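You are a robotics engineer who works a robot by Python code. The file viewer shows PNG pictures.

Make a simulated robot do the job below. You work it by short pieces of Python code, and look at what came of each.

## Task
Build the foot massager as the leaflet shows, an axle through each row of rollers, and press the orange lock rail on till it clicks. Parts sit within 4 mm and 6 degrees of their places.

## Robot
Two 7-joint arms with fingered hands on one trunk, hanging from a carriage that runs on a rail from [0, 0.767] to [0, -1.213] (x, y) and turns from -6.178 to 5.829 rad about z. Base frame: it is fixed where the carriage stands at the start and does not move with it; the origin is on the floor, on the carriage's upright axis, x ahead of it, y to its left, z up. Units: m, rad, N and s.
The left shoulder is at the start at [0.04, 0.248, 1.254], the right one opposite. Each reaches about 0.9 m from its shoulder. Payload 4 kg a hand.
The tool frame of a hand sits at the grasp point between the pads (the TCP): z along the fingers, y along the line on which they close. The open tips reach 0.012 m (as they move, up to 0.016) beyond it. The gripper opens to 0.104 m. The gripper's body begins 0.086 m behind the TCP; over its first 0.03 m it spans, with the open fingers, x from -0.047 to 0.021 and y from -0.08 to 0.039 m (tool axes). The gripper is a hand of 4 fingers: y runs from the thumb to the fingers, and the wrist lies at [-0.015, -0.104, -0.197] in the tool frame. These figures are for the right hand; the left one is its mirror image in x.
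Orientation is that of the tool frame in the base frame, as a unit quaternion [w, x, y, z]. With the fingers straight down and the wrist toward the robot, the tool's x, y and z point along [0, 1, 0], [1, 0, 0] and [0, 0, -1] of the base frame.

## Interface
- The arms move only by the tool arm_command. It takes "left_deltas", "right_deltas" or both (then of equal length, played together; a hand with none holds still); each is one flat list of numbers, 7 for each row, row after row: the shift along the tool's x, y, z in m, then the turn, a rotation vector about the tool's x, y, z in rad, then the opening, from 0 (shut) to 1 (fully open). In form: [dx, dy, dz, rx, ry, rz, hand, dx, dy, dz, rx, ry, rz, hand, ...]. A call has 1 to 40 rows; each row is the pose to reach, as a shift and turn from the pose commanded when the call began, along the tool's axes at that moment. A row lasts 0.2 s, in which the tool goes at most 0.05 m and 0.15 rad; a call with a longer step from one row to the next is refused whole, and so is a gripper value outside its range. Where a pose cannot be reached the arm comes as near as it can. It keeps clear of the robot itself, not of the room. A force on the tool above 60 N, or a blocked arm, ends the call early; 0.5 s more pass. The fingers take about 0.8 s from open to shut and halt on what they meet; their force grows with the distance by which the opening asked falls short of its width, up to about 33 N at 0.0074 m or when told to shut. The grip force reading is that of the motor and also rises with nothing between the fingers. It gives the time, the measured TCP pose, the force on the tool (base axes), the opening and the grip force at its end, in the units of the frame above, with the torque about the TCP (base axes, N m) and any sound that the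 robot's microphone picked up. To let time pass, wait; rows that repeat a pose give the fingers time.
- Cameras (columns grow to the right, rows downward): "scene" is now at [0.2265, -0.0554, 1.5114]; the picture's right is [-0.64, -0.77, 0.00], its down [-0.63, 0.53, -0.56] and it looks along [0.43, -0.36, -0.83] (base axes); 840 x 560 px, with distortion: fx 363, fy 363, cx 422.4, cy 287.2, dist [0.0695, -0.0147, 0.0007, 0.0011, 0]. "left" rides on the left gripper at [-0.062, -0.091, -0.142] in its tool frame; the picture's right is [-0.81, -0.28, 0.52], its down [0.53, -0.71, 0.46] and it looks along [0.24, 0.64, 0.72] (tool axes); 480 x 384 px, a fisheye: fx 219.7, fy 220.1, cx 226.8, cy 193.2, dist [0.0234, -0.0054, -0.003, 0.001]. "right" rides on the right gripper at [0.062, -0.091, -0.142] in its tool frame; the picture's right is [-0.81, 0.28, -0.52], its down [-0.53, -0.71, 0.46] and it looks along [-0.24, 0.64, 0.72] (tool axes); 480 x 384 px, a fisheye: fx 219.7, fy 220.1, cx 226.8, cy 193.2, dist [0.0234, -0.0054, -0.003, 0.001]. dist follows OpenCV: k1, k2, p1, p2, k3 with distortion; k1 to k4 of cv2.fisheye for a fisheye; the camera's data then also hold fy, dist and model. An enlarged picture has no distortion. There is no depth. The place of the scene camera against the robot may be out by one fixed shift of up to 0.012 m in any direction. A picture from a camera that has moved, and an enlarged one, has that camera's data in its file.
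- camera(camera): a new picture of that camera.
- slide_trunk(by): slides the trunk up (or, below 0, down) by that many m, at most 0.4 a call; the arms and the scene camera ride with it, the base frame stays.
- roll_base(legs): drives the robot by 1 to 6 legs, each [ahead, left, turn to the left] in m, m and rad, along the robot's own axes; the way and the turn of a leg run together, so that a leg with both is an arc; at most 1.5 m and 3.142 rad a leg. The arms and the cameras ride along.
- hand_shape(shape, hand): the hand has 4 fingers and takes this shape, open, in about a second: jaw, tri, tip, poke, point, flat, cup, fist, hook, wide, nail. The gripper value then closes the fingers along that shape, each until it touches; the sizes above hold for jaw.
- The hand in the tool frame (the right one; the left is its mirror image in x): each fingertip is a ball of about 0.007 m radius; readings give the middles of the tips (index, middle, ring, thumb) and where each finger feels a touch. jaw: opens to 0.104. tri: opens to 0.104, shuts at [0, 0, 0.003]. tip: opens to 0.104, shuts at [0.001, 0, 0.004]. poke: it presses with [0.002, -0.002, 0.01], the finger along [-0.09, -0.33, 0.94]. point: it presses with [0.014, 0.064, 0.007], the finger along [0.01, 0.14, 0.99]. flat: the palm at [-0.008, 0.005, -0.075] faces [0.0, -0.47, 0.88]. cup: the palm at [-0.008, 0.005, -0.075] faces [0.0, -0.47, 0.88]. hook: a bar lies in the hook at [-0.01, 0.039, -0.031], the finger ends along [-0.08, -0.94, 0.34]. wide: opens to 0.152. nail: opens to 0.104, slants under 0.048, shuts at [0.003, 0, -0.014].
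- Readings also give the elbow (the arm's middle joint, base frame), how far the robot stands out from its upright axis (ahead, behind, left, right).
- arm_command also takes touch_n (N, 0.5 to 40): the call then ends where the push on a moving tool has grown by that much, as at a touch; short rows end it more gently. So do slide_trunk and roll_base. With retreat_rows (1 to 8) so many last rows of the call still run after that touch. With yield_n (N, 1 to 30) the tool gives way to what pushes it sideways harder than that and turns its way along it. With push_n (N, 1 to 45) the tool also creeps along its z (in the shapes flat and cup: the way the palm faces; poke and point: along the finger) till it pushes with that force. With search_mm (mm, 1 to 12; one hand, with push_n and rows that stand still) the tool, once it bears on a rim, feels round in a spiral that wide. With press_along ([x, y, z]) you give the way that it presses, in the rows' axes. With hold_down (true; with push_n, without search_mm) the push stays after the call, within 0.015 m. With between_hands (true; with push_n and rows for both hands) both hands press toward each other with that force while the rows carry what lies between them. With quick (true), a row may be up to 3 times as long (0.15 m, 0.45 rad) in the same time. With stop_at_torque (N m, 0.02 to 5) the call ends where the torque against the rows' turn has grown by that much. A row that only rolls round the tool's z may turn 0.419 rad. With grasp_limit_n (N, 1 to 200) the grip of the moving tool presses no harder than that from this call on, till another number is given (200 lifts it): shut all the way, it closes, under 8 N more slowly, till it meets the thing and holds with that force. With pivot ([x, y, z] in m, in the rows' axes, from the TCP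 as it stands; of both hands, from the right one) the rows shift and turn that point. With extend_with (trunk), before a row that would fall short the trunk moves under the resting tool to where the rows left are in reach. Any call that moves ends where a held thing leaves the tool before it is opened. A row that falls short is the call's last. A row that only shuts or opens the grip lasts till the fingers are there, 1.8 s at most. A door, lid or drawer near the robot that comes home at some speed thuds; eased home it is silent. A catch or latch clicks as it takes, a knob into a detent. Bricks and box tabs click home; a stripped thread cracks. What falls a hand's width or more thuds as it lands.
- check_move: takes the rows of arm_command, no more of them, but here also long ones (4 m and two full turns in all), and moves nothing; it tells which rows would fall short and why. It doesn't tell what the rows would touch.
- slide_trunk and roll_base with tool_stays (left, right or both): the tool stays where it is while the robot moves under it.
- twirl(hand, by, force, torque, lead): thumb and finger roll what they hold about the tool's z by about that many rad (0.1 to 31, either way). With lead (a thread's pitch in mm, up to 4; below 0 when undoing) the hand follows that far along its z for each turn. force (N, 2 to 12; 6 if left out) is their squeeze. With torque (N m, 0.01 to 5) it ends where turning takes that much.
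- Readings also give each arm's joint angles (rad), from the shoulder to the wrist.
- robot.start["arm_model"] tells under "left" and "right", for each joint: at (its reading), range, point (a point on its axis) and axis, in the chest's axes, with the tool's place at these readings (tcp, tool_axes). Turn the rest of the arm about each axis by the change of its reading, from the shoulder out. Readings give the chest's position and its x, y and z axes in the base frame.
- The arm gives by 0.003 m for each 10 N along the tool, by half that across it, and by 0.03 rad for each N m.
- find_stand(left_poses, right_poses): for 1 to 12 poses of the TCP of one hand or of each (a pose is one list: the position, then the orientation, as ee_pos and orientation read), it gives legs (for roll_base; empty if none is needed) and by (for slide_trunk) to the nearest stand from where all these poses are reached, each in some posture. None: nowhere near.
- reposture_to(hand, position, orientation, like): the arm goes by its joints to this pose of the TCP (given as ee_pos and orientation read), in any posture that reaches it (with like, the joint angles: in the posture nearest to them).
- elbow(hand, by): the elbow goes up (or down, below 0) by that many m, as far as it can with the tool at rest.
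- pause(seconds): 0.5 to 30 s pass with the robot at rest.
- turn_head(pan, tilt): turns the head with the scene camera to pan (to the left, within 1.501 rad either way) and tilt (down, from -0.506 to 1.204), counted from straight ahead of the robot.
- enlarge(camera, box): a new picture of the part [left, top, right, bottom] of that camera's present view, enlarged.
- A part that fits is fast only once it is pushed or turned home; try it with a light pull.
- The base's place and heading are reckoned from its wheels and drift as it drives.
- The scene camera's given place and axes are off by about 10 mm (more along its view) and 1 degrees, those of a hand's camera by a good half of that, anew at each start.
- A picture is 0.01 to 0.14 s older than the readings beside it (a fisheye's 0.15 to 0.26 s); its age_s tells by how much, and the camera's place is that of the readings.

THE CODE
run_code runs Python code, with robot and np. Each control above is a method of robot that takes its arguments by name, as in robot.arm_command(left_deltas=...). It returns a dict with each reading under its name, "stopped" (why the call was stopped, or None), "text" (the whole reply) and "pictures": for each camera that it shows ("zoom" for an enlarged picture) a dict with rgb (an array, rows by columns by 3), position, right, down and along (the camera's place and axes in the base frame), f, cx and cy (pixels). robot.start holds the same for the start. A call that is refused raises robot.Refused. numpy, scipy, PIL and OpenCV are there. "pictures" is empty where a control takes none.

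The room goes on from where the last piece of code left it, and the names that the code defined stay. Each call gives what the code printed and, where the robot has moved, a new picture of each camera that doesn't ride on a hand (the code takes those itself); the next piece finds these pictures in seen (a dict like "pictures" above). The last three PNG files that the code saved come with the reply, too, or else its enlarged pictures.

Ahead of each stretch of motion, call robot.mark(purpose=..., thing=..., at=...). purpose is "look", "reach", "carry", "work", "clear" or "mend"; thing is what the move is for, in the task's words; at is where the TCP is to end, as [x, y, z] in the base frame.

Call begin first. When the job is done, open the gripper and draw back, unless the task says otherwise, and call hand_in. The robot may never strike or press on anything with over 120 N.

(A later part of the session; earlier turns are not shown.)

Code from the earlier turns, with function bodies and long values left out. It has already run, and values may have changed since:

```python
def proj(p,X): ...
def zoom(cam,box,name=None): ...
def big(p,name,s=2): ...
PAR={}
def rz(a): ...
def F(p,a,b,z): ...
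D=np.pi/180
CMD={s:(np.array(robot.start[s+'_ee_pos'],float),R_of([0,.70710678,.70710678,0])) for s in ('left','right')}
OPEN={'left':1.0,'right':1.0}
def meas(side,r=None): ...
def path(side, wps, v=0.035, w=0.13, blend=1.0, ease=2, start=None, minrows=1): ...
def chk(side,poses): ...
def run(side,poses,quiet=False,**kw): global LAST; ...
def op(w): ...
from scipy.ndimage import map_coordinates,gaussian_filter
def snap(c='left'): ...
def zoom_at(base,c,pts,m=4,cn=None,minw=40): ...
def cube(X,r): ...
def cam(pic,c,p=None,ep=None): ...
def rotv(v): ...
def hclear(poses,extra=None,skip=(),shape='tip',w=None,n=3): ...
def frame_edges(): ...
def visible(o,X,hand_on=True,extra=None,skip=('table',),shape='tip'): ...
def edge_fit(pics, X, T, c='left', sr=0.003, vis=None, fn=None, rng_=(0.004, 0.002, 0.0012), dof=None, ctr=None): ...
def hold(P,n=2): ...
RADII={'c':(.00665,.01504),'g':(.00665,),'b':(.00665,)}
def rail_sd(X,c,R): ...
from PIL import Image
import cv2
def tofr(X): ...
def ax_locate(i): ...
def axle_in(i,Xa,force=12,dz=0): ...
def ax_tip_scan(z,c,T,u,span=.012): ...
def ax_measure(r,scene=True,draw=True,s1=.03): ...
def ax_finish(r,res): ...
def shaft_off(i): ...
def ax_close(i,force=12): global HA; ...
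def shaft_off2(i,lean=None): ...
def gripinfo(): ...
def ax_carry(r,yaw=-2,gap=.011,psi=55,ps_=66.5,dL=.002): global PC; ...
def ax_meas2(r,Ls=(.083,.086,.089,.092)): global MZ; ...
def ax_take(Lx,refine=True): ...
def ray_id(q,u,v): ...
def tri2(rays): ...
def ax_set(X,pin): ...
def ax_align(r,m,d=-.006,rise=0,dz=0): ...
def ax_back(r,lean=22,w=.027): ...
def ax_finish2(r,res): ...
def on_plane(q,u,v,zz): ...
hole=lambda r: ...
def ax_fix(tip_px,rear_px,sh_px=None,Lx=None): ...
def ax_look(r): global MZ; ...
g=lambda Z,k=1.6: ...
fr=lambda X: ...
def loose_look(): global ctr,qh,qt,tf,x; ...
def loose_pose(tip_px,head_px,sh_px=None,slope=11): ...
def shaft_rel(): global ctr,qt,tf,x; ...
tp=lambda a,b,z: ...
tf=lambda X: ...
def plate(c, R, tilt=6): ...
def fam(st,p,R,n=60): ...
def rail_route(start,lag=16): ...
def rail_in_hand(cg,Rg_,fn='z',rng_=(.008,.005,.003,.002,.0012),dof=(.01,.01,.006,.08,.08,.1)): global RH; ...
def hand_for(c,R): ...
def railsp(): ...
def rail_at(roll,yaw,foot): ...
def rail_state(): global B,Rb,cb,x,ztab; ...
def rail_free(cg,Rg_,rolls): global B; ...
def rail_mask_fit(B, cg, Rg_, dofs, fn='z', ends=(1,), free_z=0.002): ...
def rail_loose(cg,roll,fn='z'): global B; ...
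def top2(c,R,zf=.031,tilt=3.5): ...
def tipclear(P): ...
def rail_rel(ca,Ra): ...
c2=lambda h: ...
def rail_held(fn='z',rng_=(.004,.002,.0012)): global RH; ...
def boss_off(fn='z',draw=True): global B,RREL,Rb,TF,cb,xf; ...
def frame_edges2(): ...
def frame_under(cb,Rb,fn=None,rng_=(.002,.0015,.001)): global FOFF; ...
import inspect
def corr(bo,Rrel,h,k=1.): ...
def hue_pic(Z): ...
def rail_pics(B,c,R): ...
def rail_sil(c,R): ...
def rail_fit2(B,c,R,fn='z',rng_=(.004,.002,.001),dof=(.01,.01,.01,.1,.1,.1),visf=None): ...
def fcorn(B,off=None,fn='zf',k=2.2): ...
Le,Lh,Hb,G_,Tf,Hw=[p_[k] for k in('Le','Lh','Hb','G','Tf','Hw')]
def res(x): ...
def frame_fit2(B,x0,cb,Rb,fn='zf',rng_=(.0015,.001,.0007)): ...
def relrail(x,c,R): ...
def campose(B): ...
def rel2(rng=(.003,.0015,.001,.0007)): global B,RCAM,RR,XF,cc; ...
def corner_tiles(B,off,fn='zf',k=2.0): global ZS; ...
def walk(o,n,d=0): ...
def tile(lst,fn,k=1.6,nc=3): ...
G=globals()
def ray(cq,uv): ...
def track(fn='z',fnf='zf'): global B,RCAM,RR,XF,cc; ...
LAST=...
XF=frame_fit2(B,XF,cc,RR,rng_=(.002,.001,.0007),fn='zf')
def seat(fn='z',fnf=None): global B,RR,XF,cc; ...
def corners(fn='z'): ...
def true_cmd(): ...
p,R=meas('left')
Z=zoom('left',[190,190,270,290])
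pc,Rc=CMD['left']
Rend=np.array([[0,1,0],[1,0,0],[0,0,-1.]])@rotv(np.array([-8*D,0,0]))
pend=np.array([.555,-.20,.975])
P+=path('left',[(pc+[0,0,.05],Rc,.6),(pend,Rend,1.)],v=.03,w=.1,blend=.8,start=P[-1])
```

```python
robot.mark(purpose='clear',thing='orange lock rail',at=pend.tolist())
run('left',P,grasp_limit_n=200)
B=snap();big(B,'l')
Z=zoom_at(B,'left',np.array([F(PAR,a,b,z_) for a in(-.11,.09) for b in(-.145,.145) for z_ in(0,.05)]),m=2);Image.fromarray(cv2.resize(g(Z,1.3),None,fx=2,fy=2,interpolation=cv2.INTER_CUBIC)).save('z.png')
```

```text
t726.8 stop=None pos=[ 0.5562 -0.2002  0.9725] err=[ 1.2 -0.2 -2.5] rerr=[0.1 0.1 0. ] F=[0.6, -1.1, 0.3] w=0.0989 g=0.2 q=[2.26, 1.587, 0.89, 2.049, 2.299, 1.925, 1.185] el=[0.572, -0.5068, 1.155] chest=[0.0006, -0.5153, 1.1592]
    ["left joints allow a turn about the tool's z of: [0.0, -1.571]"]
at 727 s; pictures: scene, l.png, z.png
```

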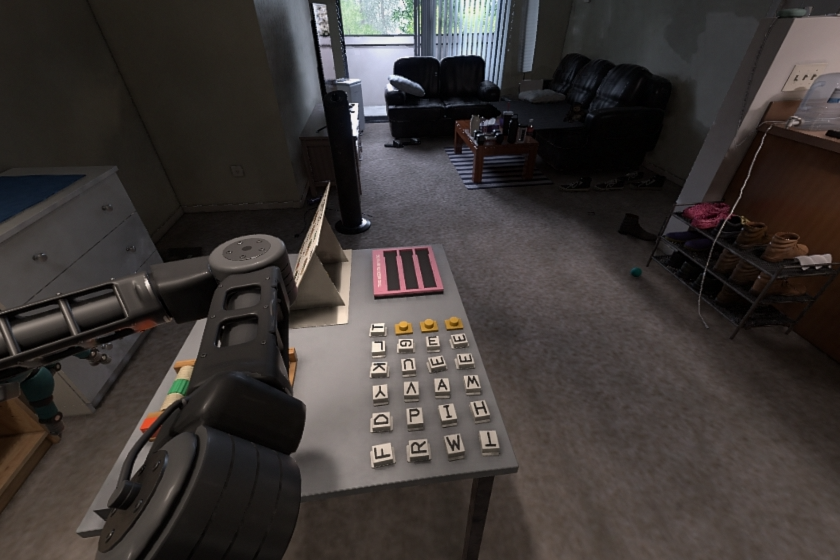

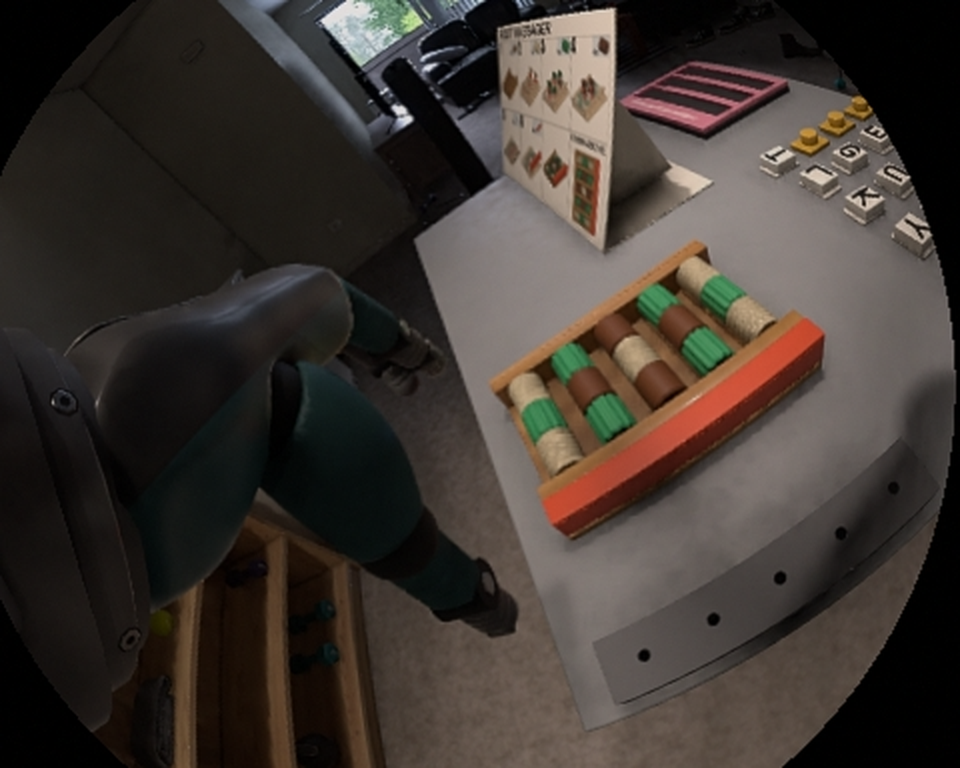

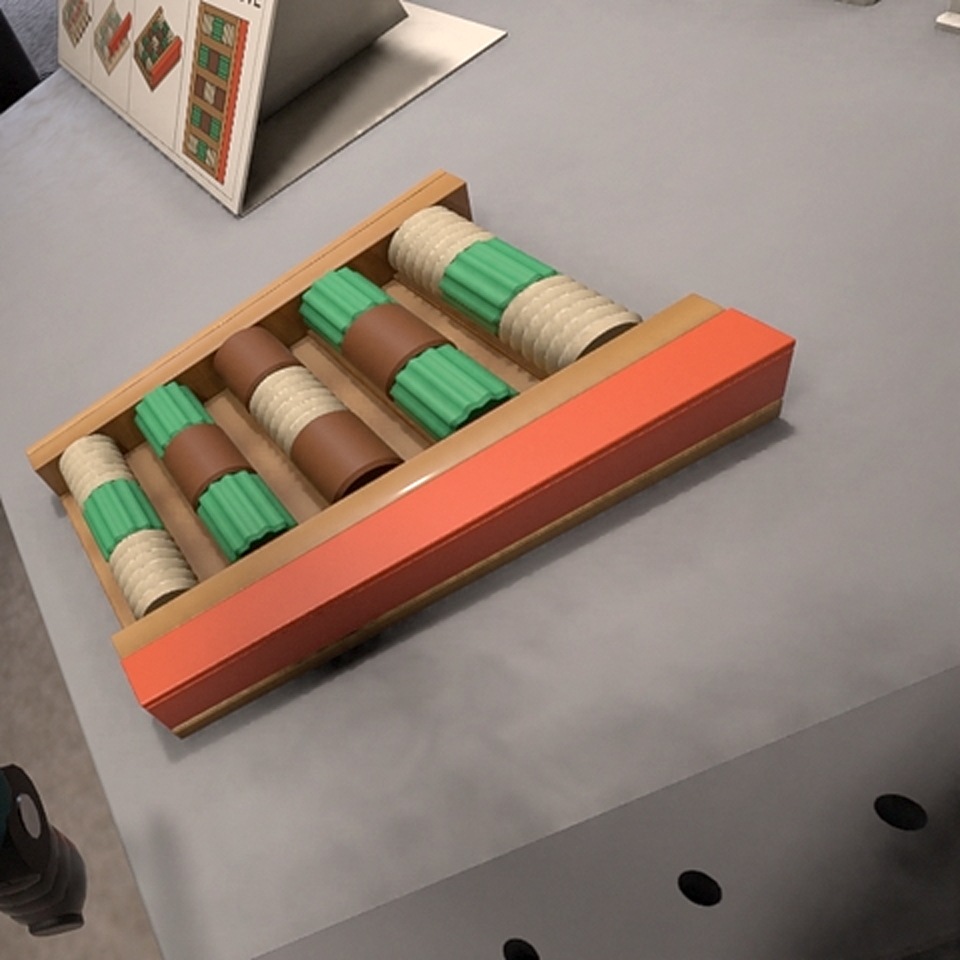

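```python
Zl=zoom('left',[272,60,312,124]);Image.fromarray(cv2.resize(g(Zl,1.3),None,fx=1.5,fy=1.5,interpolation=cv2.INTER_CUBIC)).save('t1.png')
X,T=frame_edges2();o=cam(B,'left')['position'];c0=F(PAR,-.0872,0,Hb+.001);R0=rz(PAR['fyaw']-90*D);d=o-X;d/=np.linalg.norm(d,axis=1)[:,None]
vis=visible(o,X,shape='tri',skip=('table',))&(rail_sd(X[:,None]+d[:,None]*np.arange(.0,.12,.001)[None,:,None],c0,R0).min(1)>.001)
pics=[zoom_at(B,'left',cube(F(PAR,a,b,.025),.045),m=0) for a in(-.06,.05) for b in(-.09,0,.09)]
x,sd,n,med,ctr=edge_fit(pics,X,T,vis=vis,dof=[.005,.005,.004,.01,.01,.02],rng_=(.003,.0015,.001));print((x[:3]*1000).round(1),(x[3:]/D).round(2),n,med)
TFm=lambda Y:(Y-ctr)@rotv(x[3:]).T+ctr+x[:3]
ims=[];th=np.arange(.6,2.6,.15)
for r in range(5):
    b=(2-r)*PAR['P'];Z=zoom_at(B,'left',np.array([F(PAR,a,b+e,.045) for a in(-.07,.066) for e in(-.018,.018)]),m=1);im=cv2.resize(g(Z,1.4),(640,640),interpolation=cv2.INTER_CUBIC);s=640/Z['rgb'].shape[1]
    for a,col in ((-.0595,(0,255,255)),(-.0555,(255,0,255)),(-.02,(0,255,255)),(.02,(0,255,255)),(.0595,(0,255,255))):
        for u,v in (proj(cam(Z,'left'),TFm(np.array([F(PAR,a,b+.0145*np.cos(t),PAR['Hh']+.0145*np.sin(t)) for t in th])))+.5)*s-.5: cv2.circle(im,(int(round(u)),int(round(v))),1,col,-1)
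    ims.append(im)
ims.append(ims[0]*0);Image.fromarray(np.vstack([np.hstack(ims[:3]),np.hstack(ims[3:])])).save('z.png')
```

```text
[1.1 1.5 1.9] [0.14 1.42 0.06] 248 0.000162852790673302
at 727 s; pictures: t1.png, z.png
```

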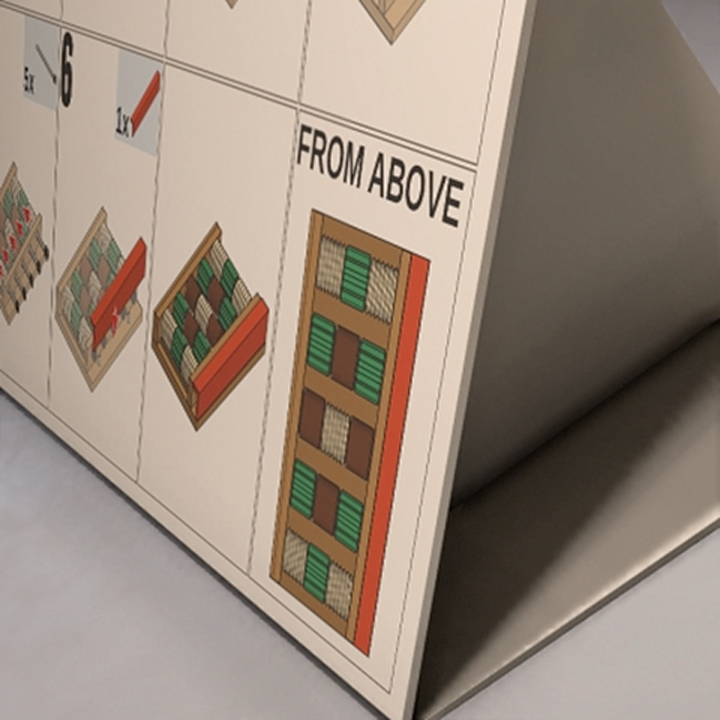

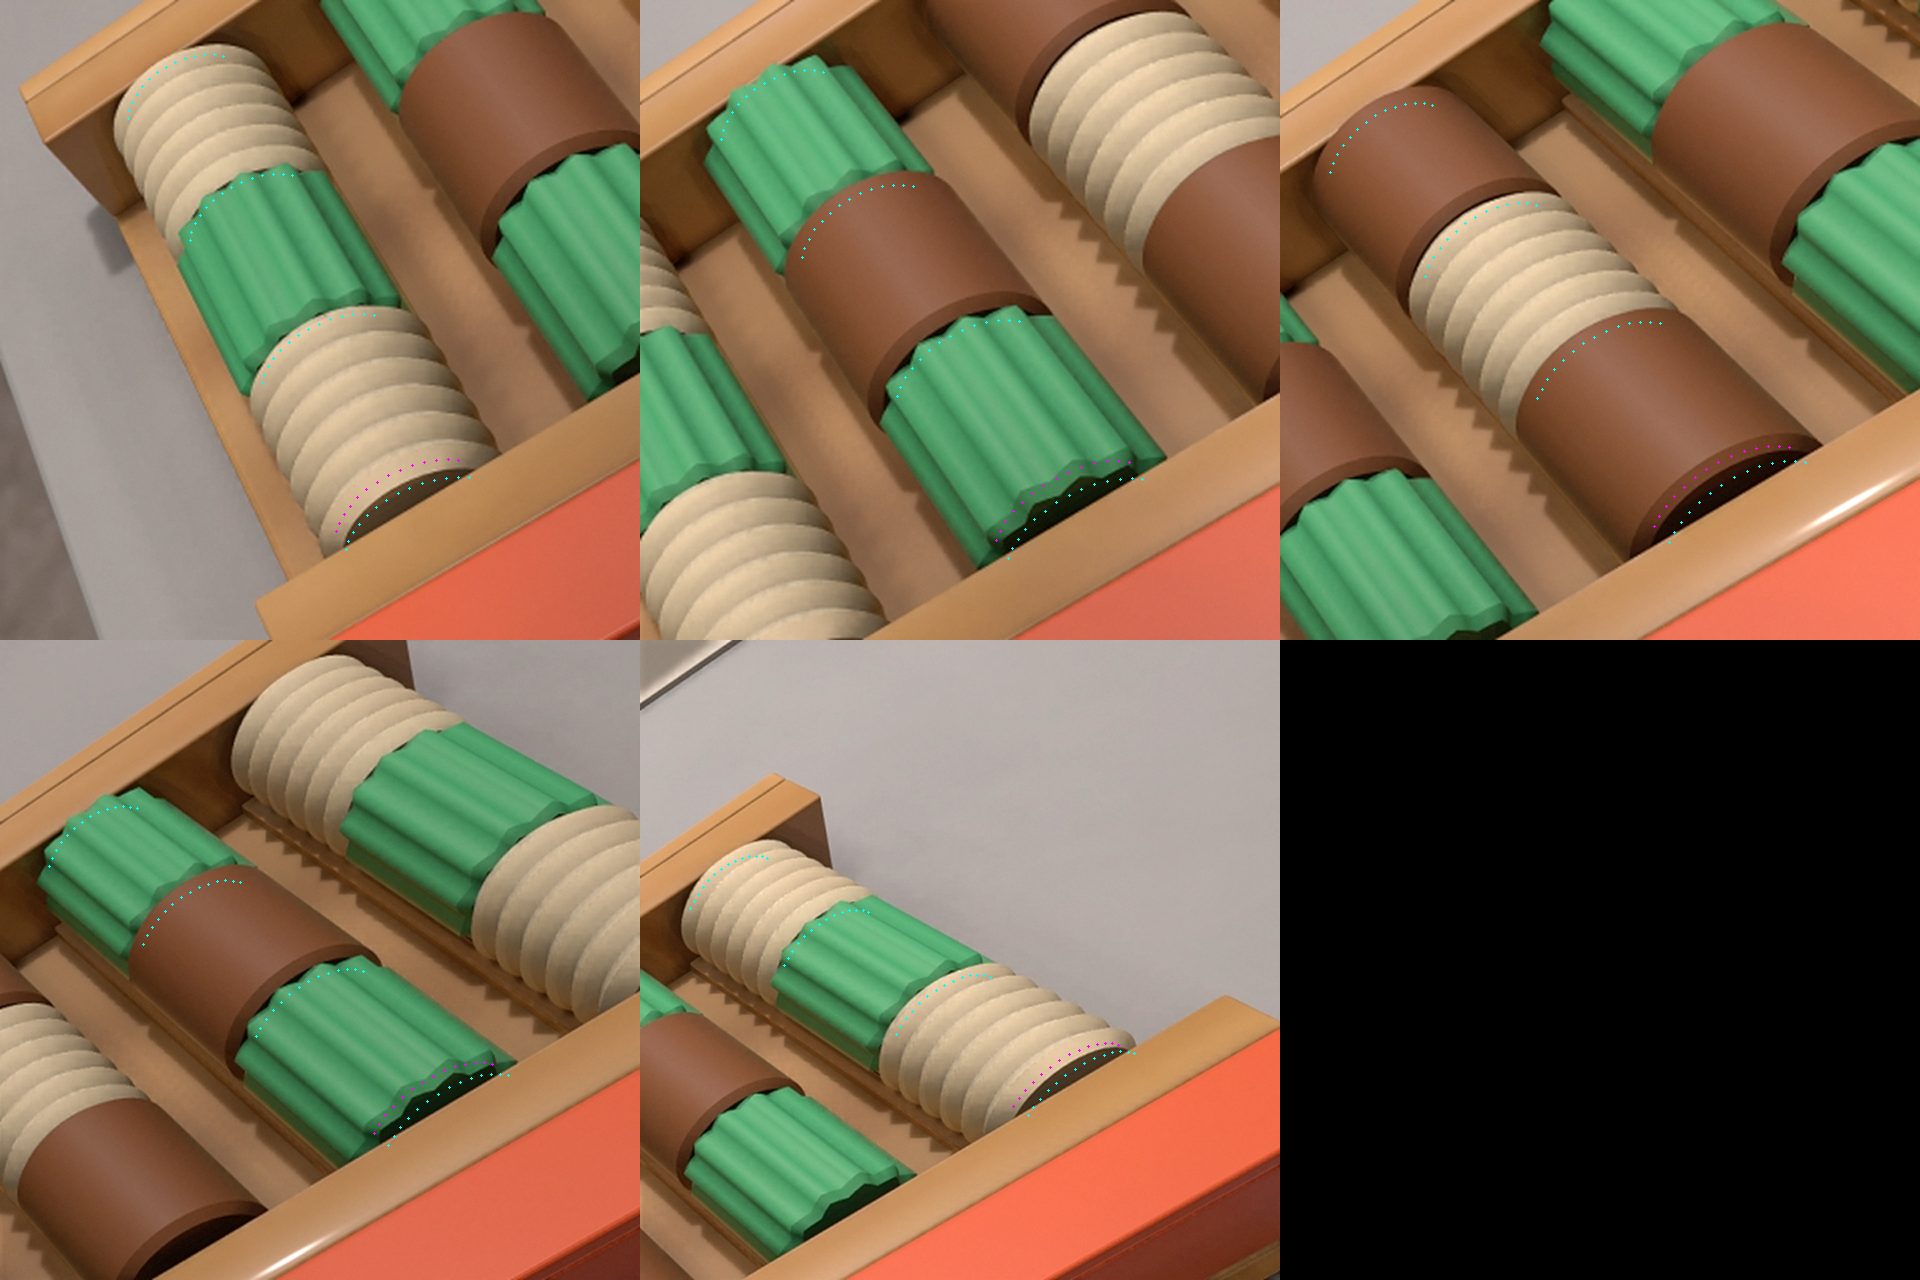

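```python
for n in ('h3','h4','h5'): print(Image.open(n+'.png').size)
Image.open('h3.png').save('t1.png');Image.open('h4.png').save('t2.png');Image.open('h5.png').save('t3.png')
```

```text
(960, 960)
(960, 960)
(960, 960)
at 727 s; pictures: t1.png, t2.png, t3.png
```

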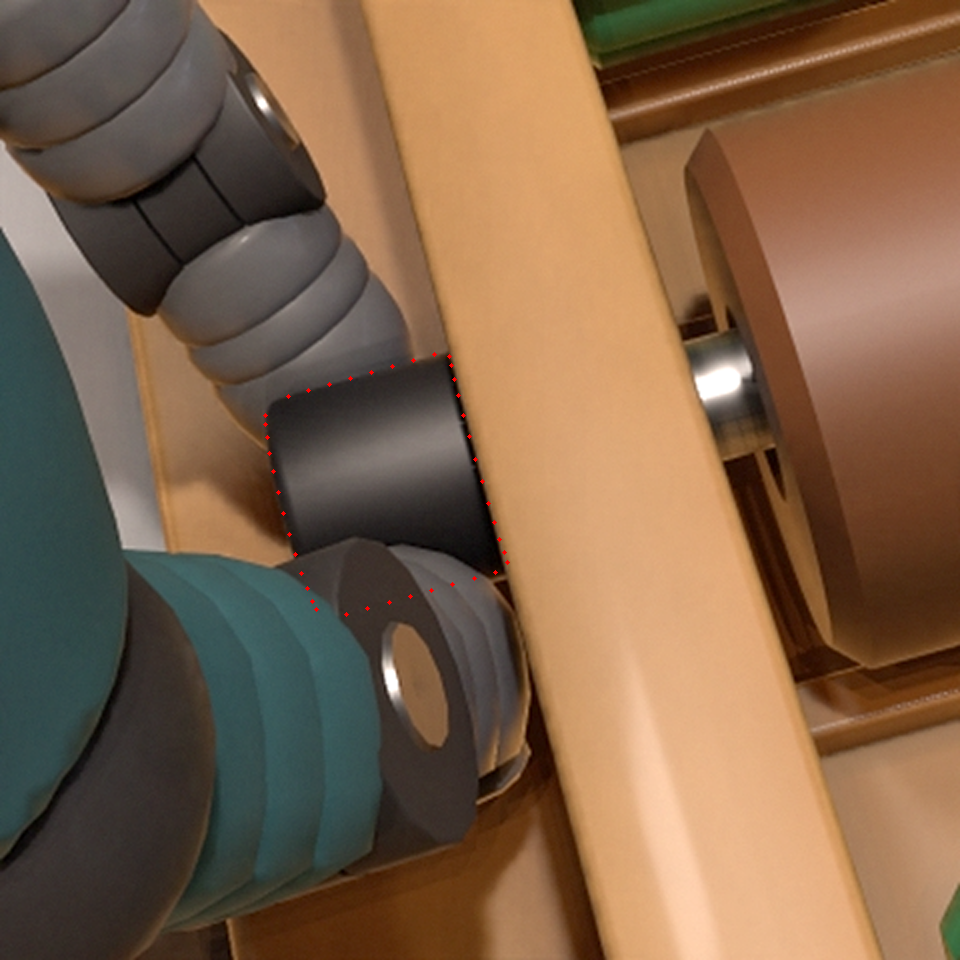

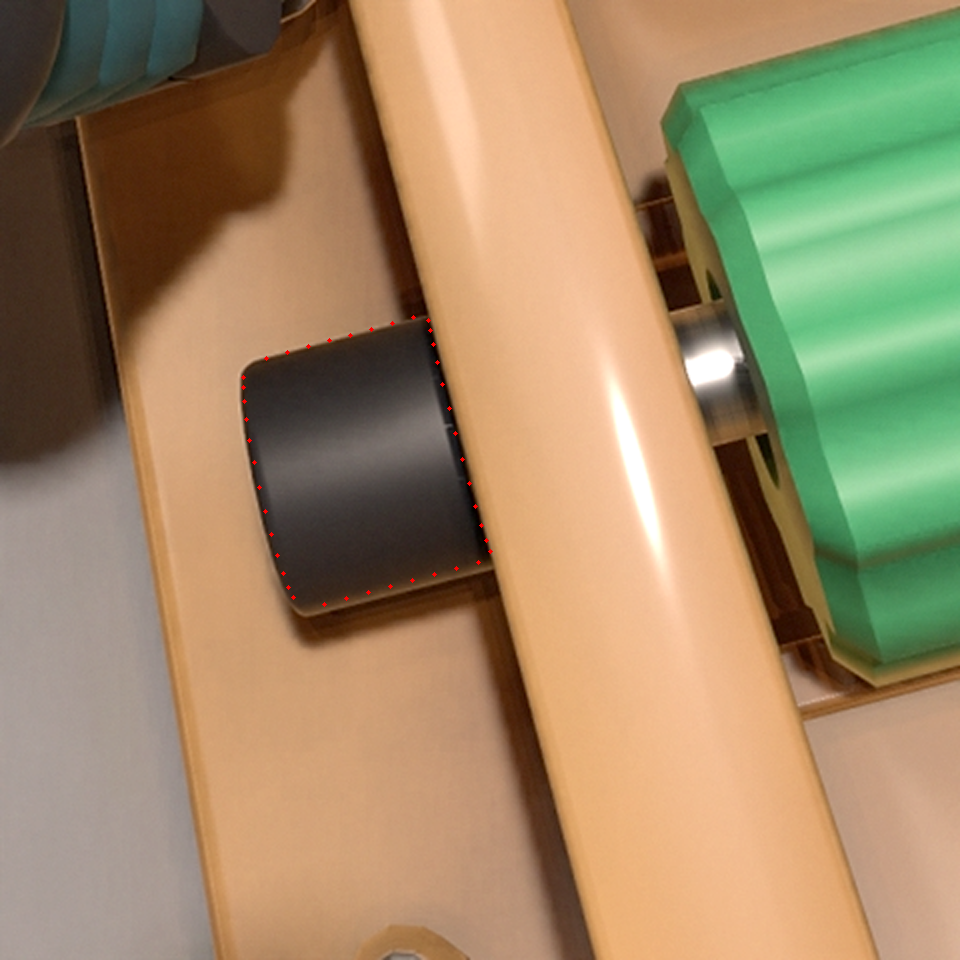

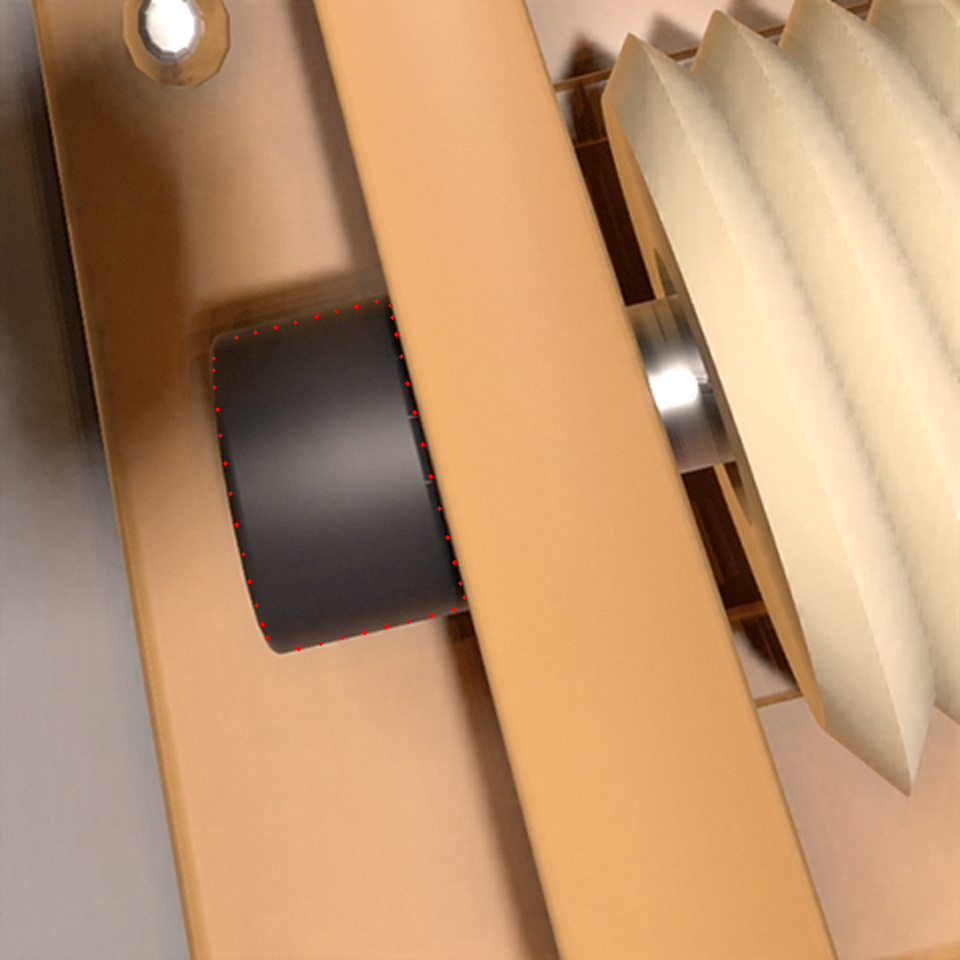

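```python
ims=[];RZ=[]
for r in range(5):
    b=(2-r)*PAR['P'];Z=zoom_at(B,'left',cube(F(PAR,-.06,b,.042),.016),m=0,minw=30);RZ.append(Z);ims.append(cv2.resize(g(Z,1.6),(640,640),interpolation=cv2.INTER_CUBIC))
Z=zoom_at(B,'left',cube(F(PAR,.055,0,.042),.016),m=0,minw=30);ims.append(cv2.resize(g(Z,1.6),(640,640),interpolation=cv2.INTER_CUBIC))
Image.fromarray(np.vstack([np.hstack(ims[:3]),np.hstack(ims[3:])])).save('z.png');print([z['f'] for z in RZ],cam(B,'left')['position'])
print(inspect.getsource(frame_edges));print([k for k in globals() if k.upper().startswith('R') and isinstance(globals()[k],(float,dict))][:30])
```

```text
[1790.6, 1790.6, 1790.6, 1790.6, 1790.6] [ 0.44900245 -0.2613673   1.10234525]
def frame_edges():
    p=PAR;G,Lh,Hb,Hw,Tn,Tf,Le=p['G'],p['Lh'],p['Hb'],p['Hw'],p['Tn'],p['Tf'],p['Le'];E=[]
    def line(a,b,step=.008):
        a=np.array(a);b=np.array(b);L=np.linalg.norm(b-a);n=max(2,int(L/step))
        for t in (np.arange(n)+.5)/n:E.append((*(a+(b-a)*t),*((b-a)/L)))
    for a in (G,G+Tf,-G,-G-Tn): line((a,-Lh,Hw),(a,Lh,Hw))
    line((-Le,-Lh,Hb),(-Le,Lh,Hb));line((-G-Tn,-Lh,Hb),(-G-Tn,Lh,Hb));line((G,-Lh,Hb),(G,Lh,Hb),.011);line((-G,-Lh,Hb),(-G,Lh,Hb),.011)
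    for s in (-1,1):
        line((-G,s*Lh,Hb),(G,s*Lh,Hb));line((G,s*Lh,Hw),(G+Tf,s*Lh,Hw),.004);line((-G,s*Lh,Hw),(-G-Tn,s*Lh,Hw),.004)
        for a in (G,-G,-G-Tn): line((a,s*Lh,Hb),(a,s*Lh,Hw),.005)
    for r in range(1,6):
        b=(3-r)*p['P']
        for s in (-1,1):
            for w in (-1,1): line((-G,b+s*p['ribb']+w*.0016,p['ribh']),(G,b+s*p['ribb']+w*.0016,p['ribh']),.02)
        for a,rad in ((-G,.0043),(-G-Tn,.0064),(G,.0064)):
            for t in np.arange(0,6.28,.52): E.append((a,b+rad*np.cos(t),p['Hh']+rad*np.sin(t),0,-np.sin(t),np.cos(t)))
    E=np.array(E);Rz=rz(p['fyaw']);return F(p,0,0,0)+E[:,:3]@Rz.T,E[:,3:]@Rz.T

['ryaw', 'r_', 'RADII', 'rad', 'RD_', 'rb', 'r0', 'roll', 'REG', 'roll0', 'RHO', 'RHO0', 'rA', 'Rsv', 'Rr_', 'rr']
at 727 s; pictures: z.png
```

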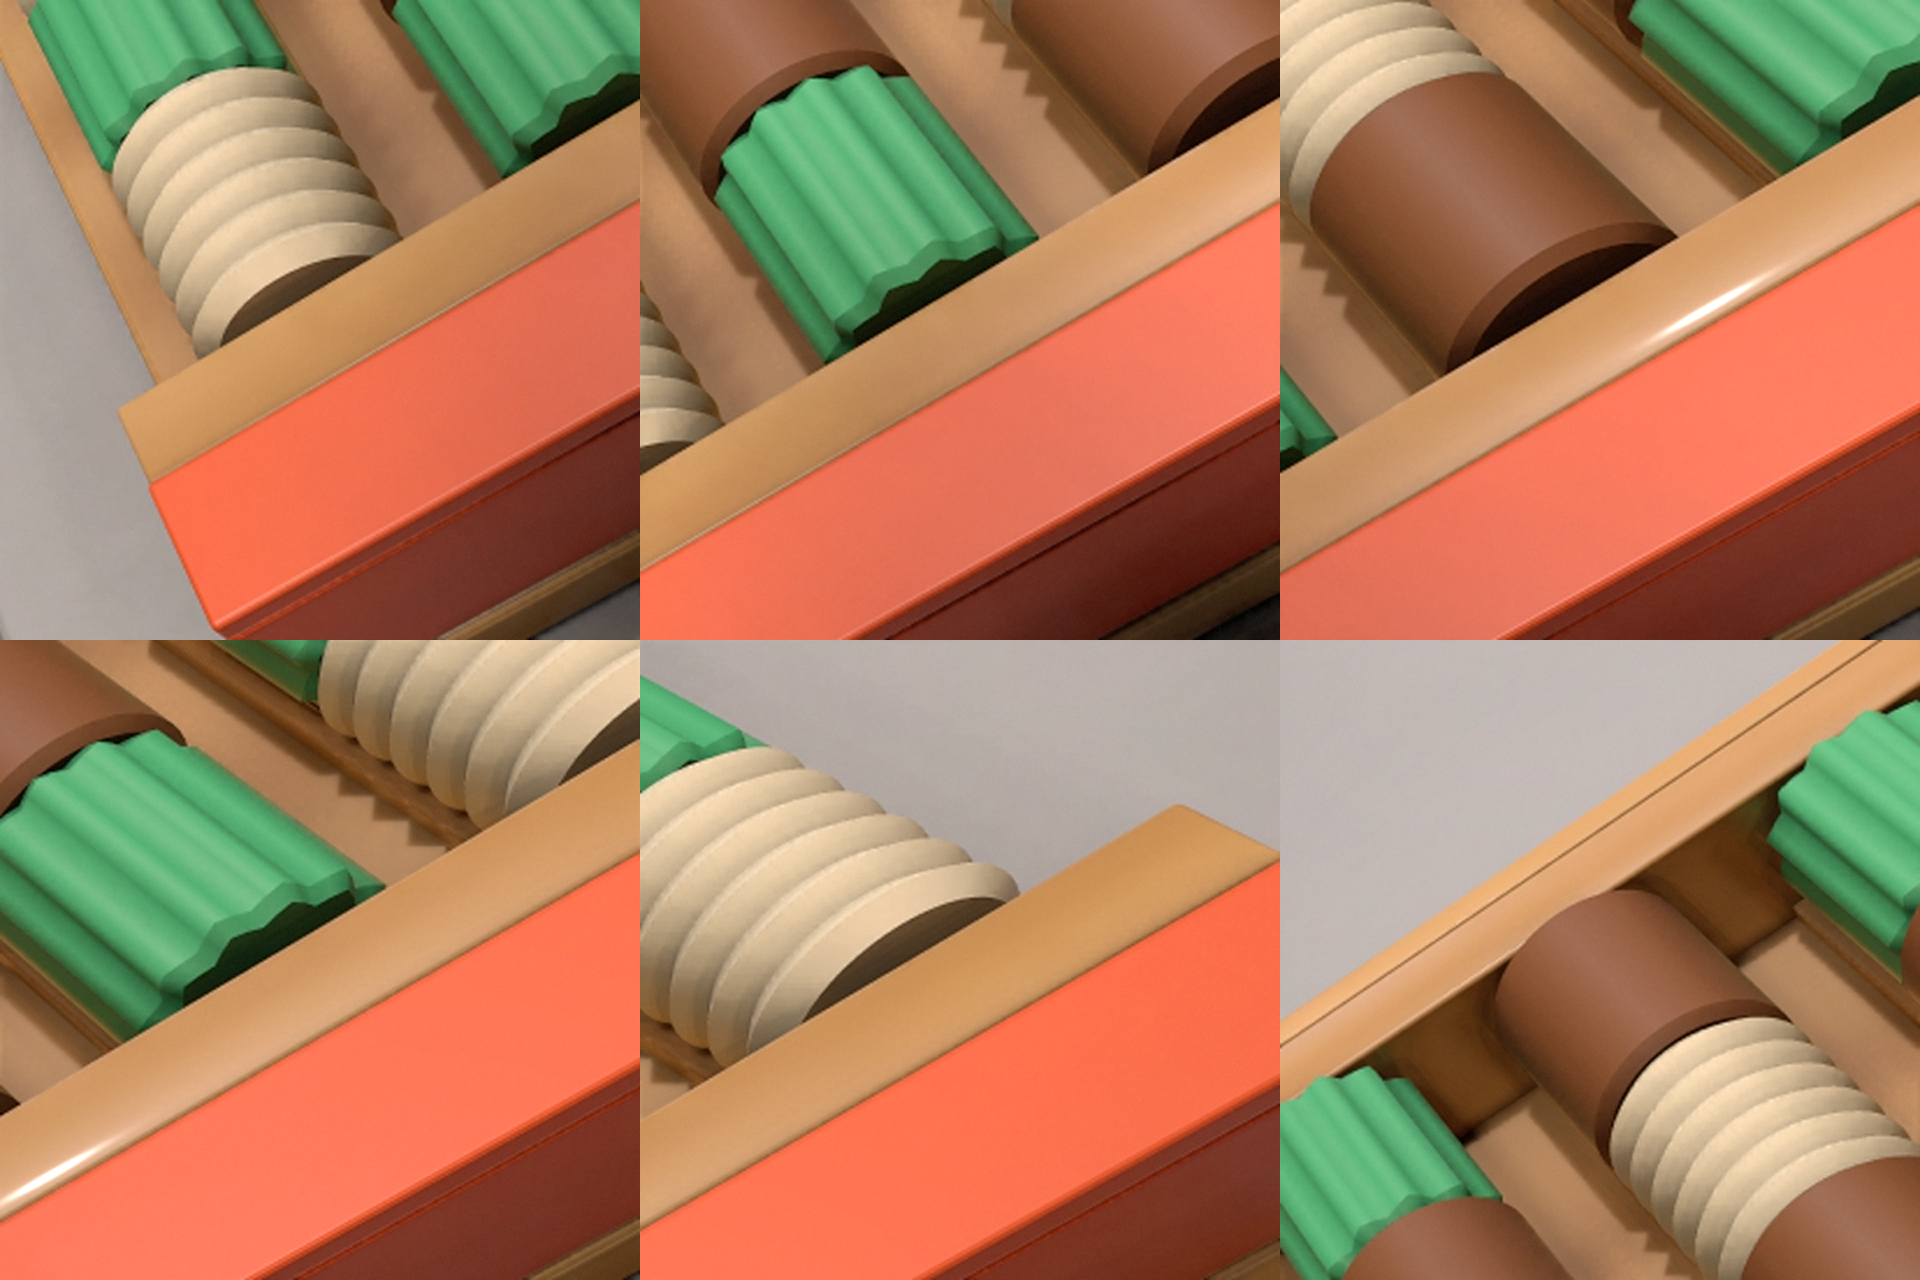

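```python
X,T=frame_edges2();l=np.array([tofr(a) for a in X]);o=cam(B,'left')['position'];d=o-X;d/=np.linalg.norm(d,axis=1)[:,None]
vis=visible(o,X,shape='tri',skip=('table',))&(rail_sd(X[:,None]+d[:,None]*np.arange(.0,.12,.001)[None,:,None],c0,R0).min(1)>.001)
sil=((np.abs(l[:,2]-Hw)<1e-4)&((np.abs(l[:,0]+G_)<1e-4)|(np.abs(l[:,0]-G_-Tf)<1e-4)|(np.abs(np.abs(l[:,1])-Lh)<1e-4)))|(np.abs(np.abs(l[:,1])-Lh)<1e-4)|((l[:,2]<.001))
x,sd,n,med,ctr=edge_fit(pics,X,T,vis=vis&sil,dof=[.005,.005,.002,.005,.005,.02],rng_=(.003,.0015,.001),fn=None);print((x[:3]*1000).round(1),(x[3:]/D).round(2),n,med)
TFm=lambda Y:(Y-ctr)@rotv(x[3:]).T+ctr+x[:3]
def edge_score(Z,im,Pw,Nw,e=.0003):
    cq=cam(Z,'left');uo=proj(cq,TFm(Pw+e*Nw));ui=proj(cq,TFm(Pw-e*Nw));return (map_coordinates(im,[uo[:,1],uo[:,0]],order=1,mode='nearest')-map_coordinates(im,[ui[:,1],ui[:,0]],order=1,mode='nearest'))
Rz=rz(PAR['fyaw']);ims=[]
for r in (0,2,4):
    Z=RZ[r];im=gaussian_filter(np.log(Z['rgb'].astype(float).sum(2)+30),.8);b=(2-r)*PAR['P']
    bs=np.r_[np.linspace(-.008,.008,12)]+b
    sc=[(edge_score(Z,im,np.array([F(PAR,a,bb,Hw) for bb in bs]),Rz[:,0][None]*-1).mean(),a) for a in -G_+np.arange(-.003,.003,.0001)];aw=max(sc)[1]
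    out=[]
    for ztop in (.043,.045,.047):
        th=np.linspace(-.75,.75,21);best=None
        for re in np.arange(.013,.0185,.0005):
            for db in np.arange(-.003,.0031,.0005):
                for a in aw+np.arange(0,.009,.0002):
                    Pw=F(PAR,0,0,0)+np.stack([a+0*th,b+db+re*np.sin(th),ztop-re+re*np.cos(th)],1)@Rz.T;Nw=np.stack([0*th+1,np.sin(th),np.cos(th)],1)@Rz.T*.8
                    s=edge_score(Z,im,Pw,Nw).mean()
                    if best is None or s>best[0]:best=(s,re,db,a)
        out.append((ztop,round(best[0],2),round(best[1]*1000,1),round(best[2]*1000,1),round((best[3]-aw)*1000,1)))
    print('row',r+1,'wall edge',round((aw+G_)*1000,1),out)
print(RADII)
```

```text
[ 2.4  2.1 -0.2] [ 0.02  0.57 -0.2 ] 222 0.000331843840708568
row 1 wall edge 0.1 [(0.043, np.float64(0.95), np.float64(14.5), np.float64(-0.5), np.float64(5.6)), (0.045, np.float64(0.93), np.float64(15.5), np.float64(-1.0), np.float64(4.2)), (0.047, np.float64(0.95), np.float64(15.5), np.float64(-1.0), np.float64(2.8))]
row 3 wall edge 0.8 [(0.043, np.float64(0.82), np.float64(16.0), np.float64(-2.0), np.float64(6.2)), (0.045, np.float64(0.83), np.float64(16.5), np.float64(-1.5), np.float64(4.8)), (0.047, np.float64(0.81), np.float64(16.5), np.float64(-1.0), np.float64(3.4))]
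row 5 wall edge 1.4 [(0.043, np.float64(0.82), np.float64(13.5), np.float64(-3.0), np.float64(5.6)), (0.045, np.float64(1.07), np.float64(15.5), np.float64(-3.0), np.float64(4.2)), (0.047, np.float64(1.08), np.float64(14.5), np.float64(-2.0), np.float64(3.0))]
{'c': (0.00665, 0.01504), 'g': (0.00665,), 'b': (0.00665, 0.016)}
at 727 s; pictures: none, as the robot has not moved
```

```python
ims=[]
for n,p0,p1 in (('h3',(275,500),(760,393)),('h4',(255,490),(750,368)),('h5',(228,500),(715,378))):
    I=np.array(Image.open(n+'.png').convert('RGB')).astype(np.float32);p0=np.array(p0,float);u=np.array(p1)-p0;u/=np.linalg.norm(u);v=np.array([-u[1],u[0]])
    s=np.arange(150,630,.3333)[None,:];t=np.arange(-70,70,.3333)[:,None];xx=p0[0]+s*u[0]+t*v[0];yy=p0[1]+s*u[1]+t*v[1]
    im=cv2.remap(I,xx.astype(np.float32),yy.astype(np.float32),cv2.INTER_LINEAR).astype(np.uint8)
    for k in range(0,1440,30): im[:8 if k%150 else 20,k]=(0,255,255)
    ims.append(im)
Image.fromarray(np.vstack(ims)).save('z.png')
tile([(n,G[n]) for n in ['ZL','ZL2','ZL3','ZL4','ZL5','ZT','Zq','Za']],'t1',nc=4,k=1.2)
```

```text
at 727 s; pictures: z.png, t1.png
```

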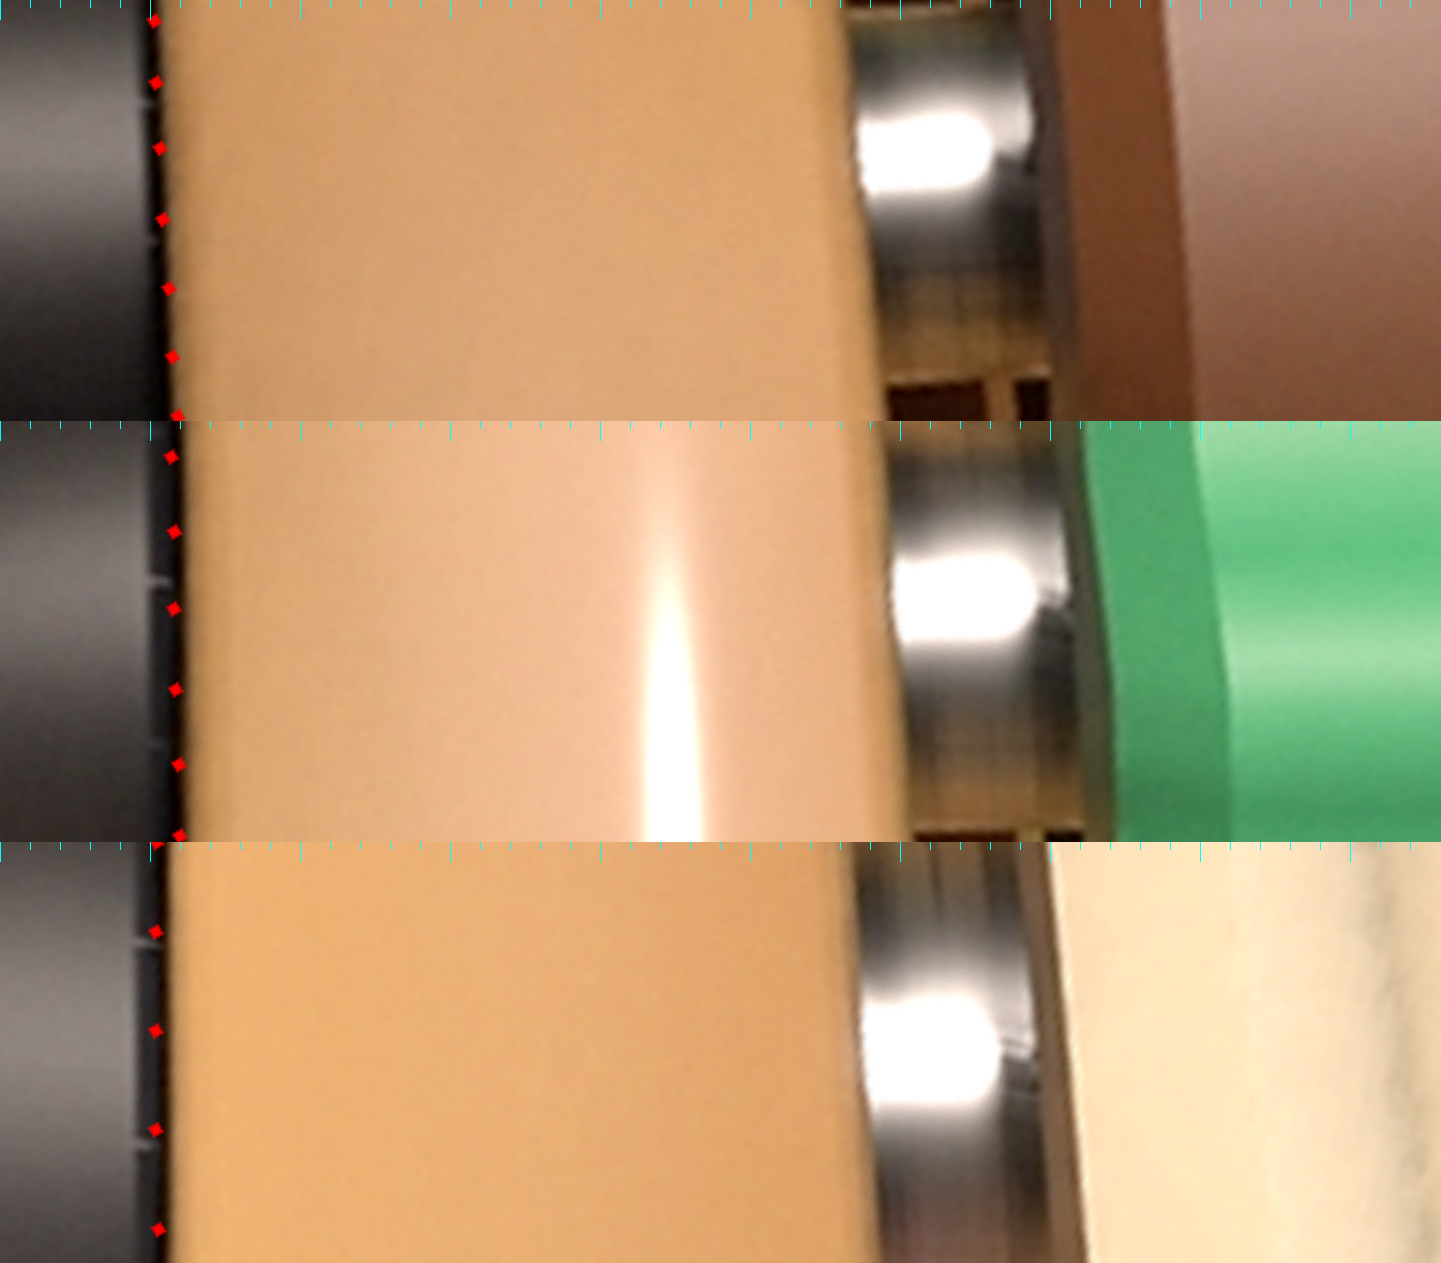

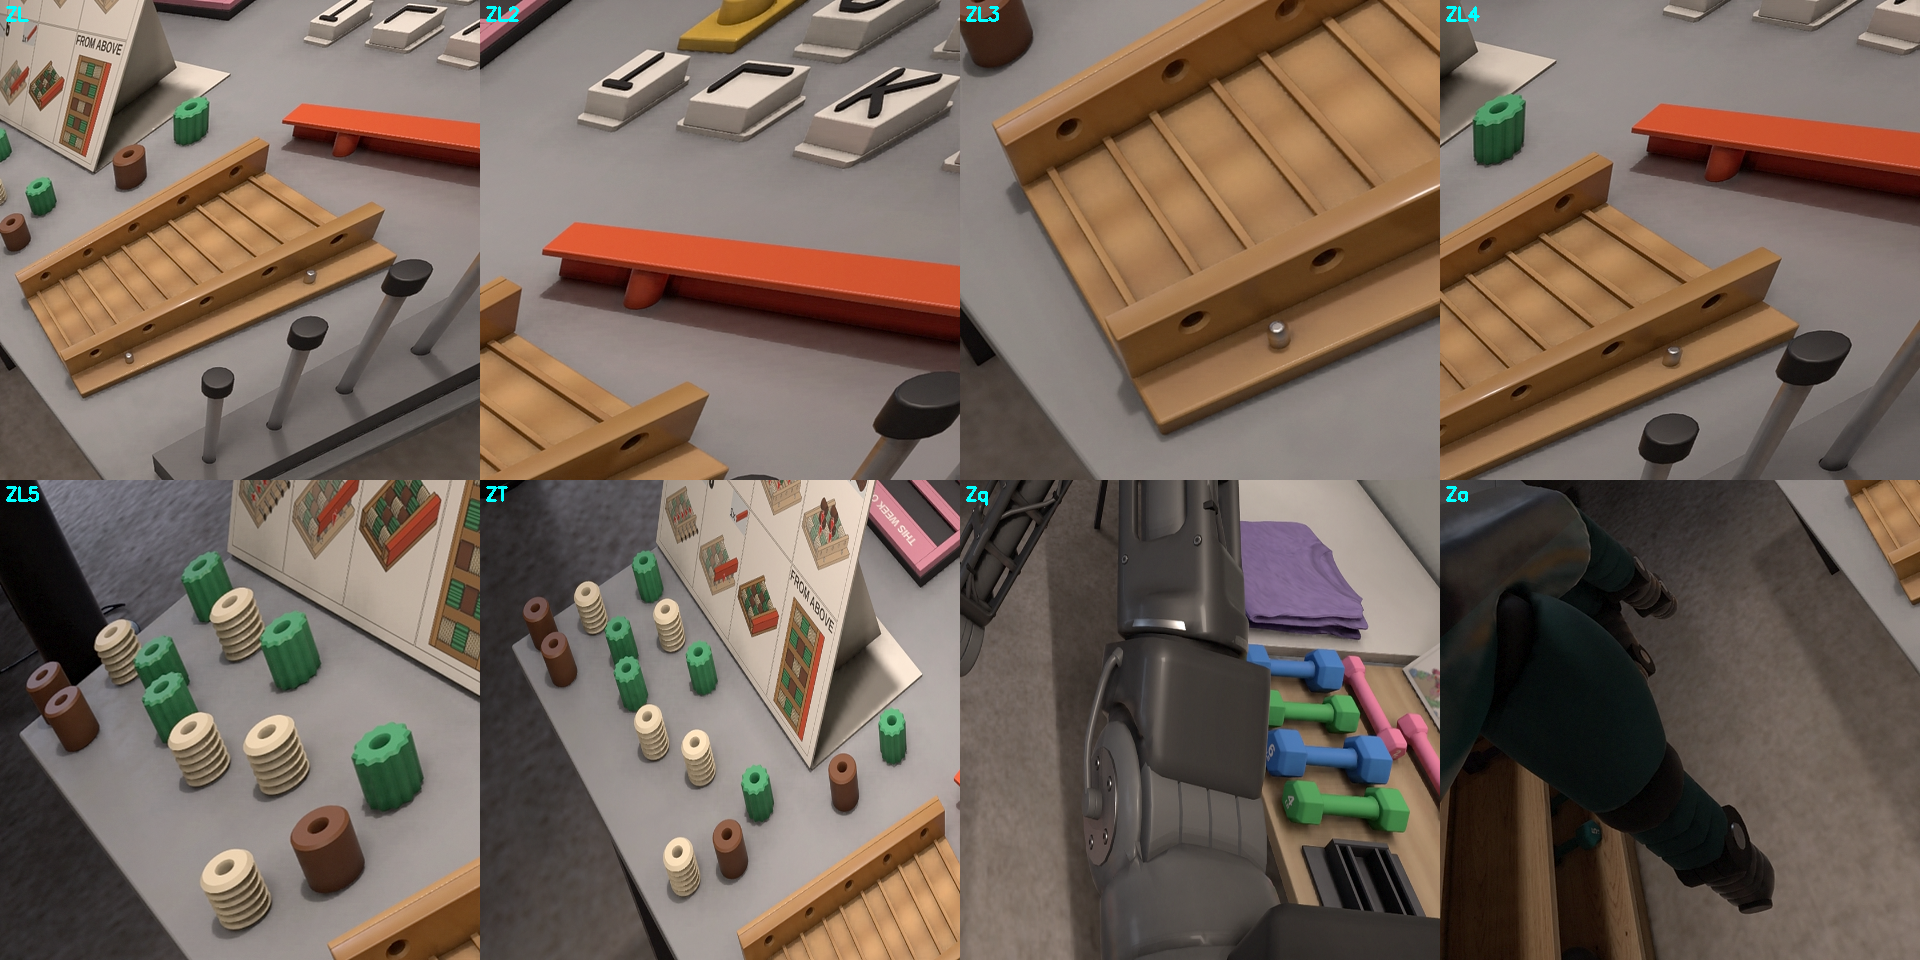

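Request:
hand_in()

```text
Handed in.
```

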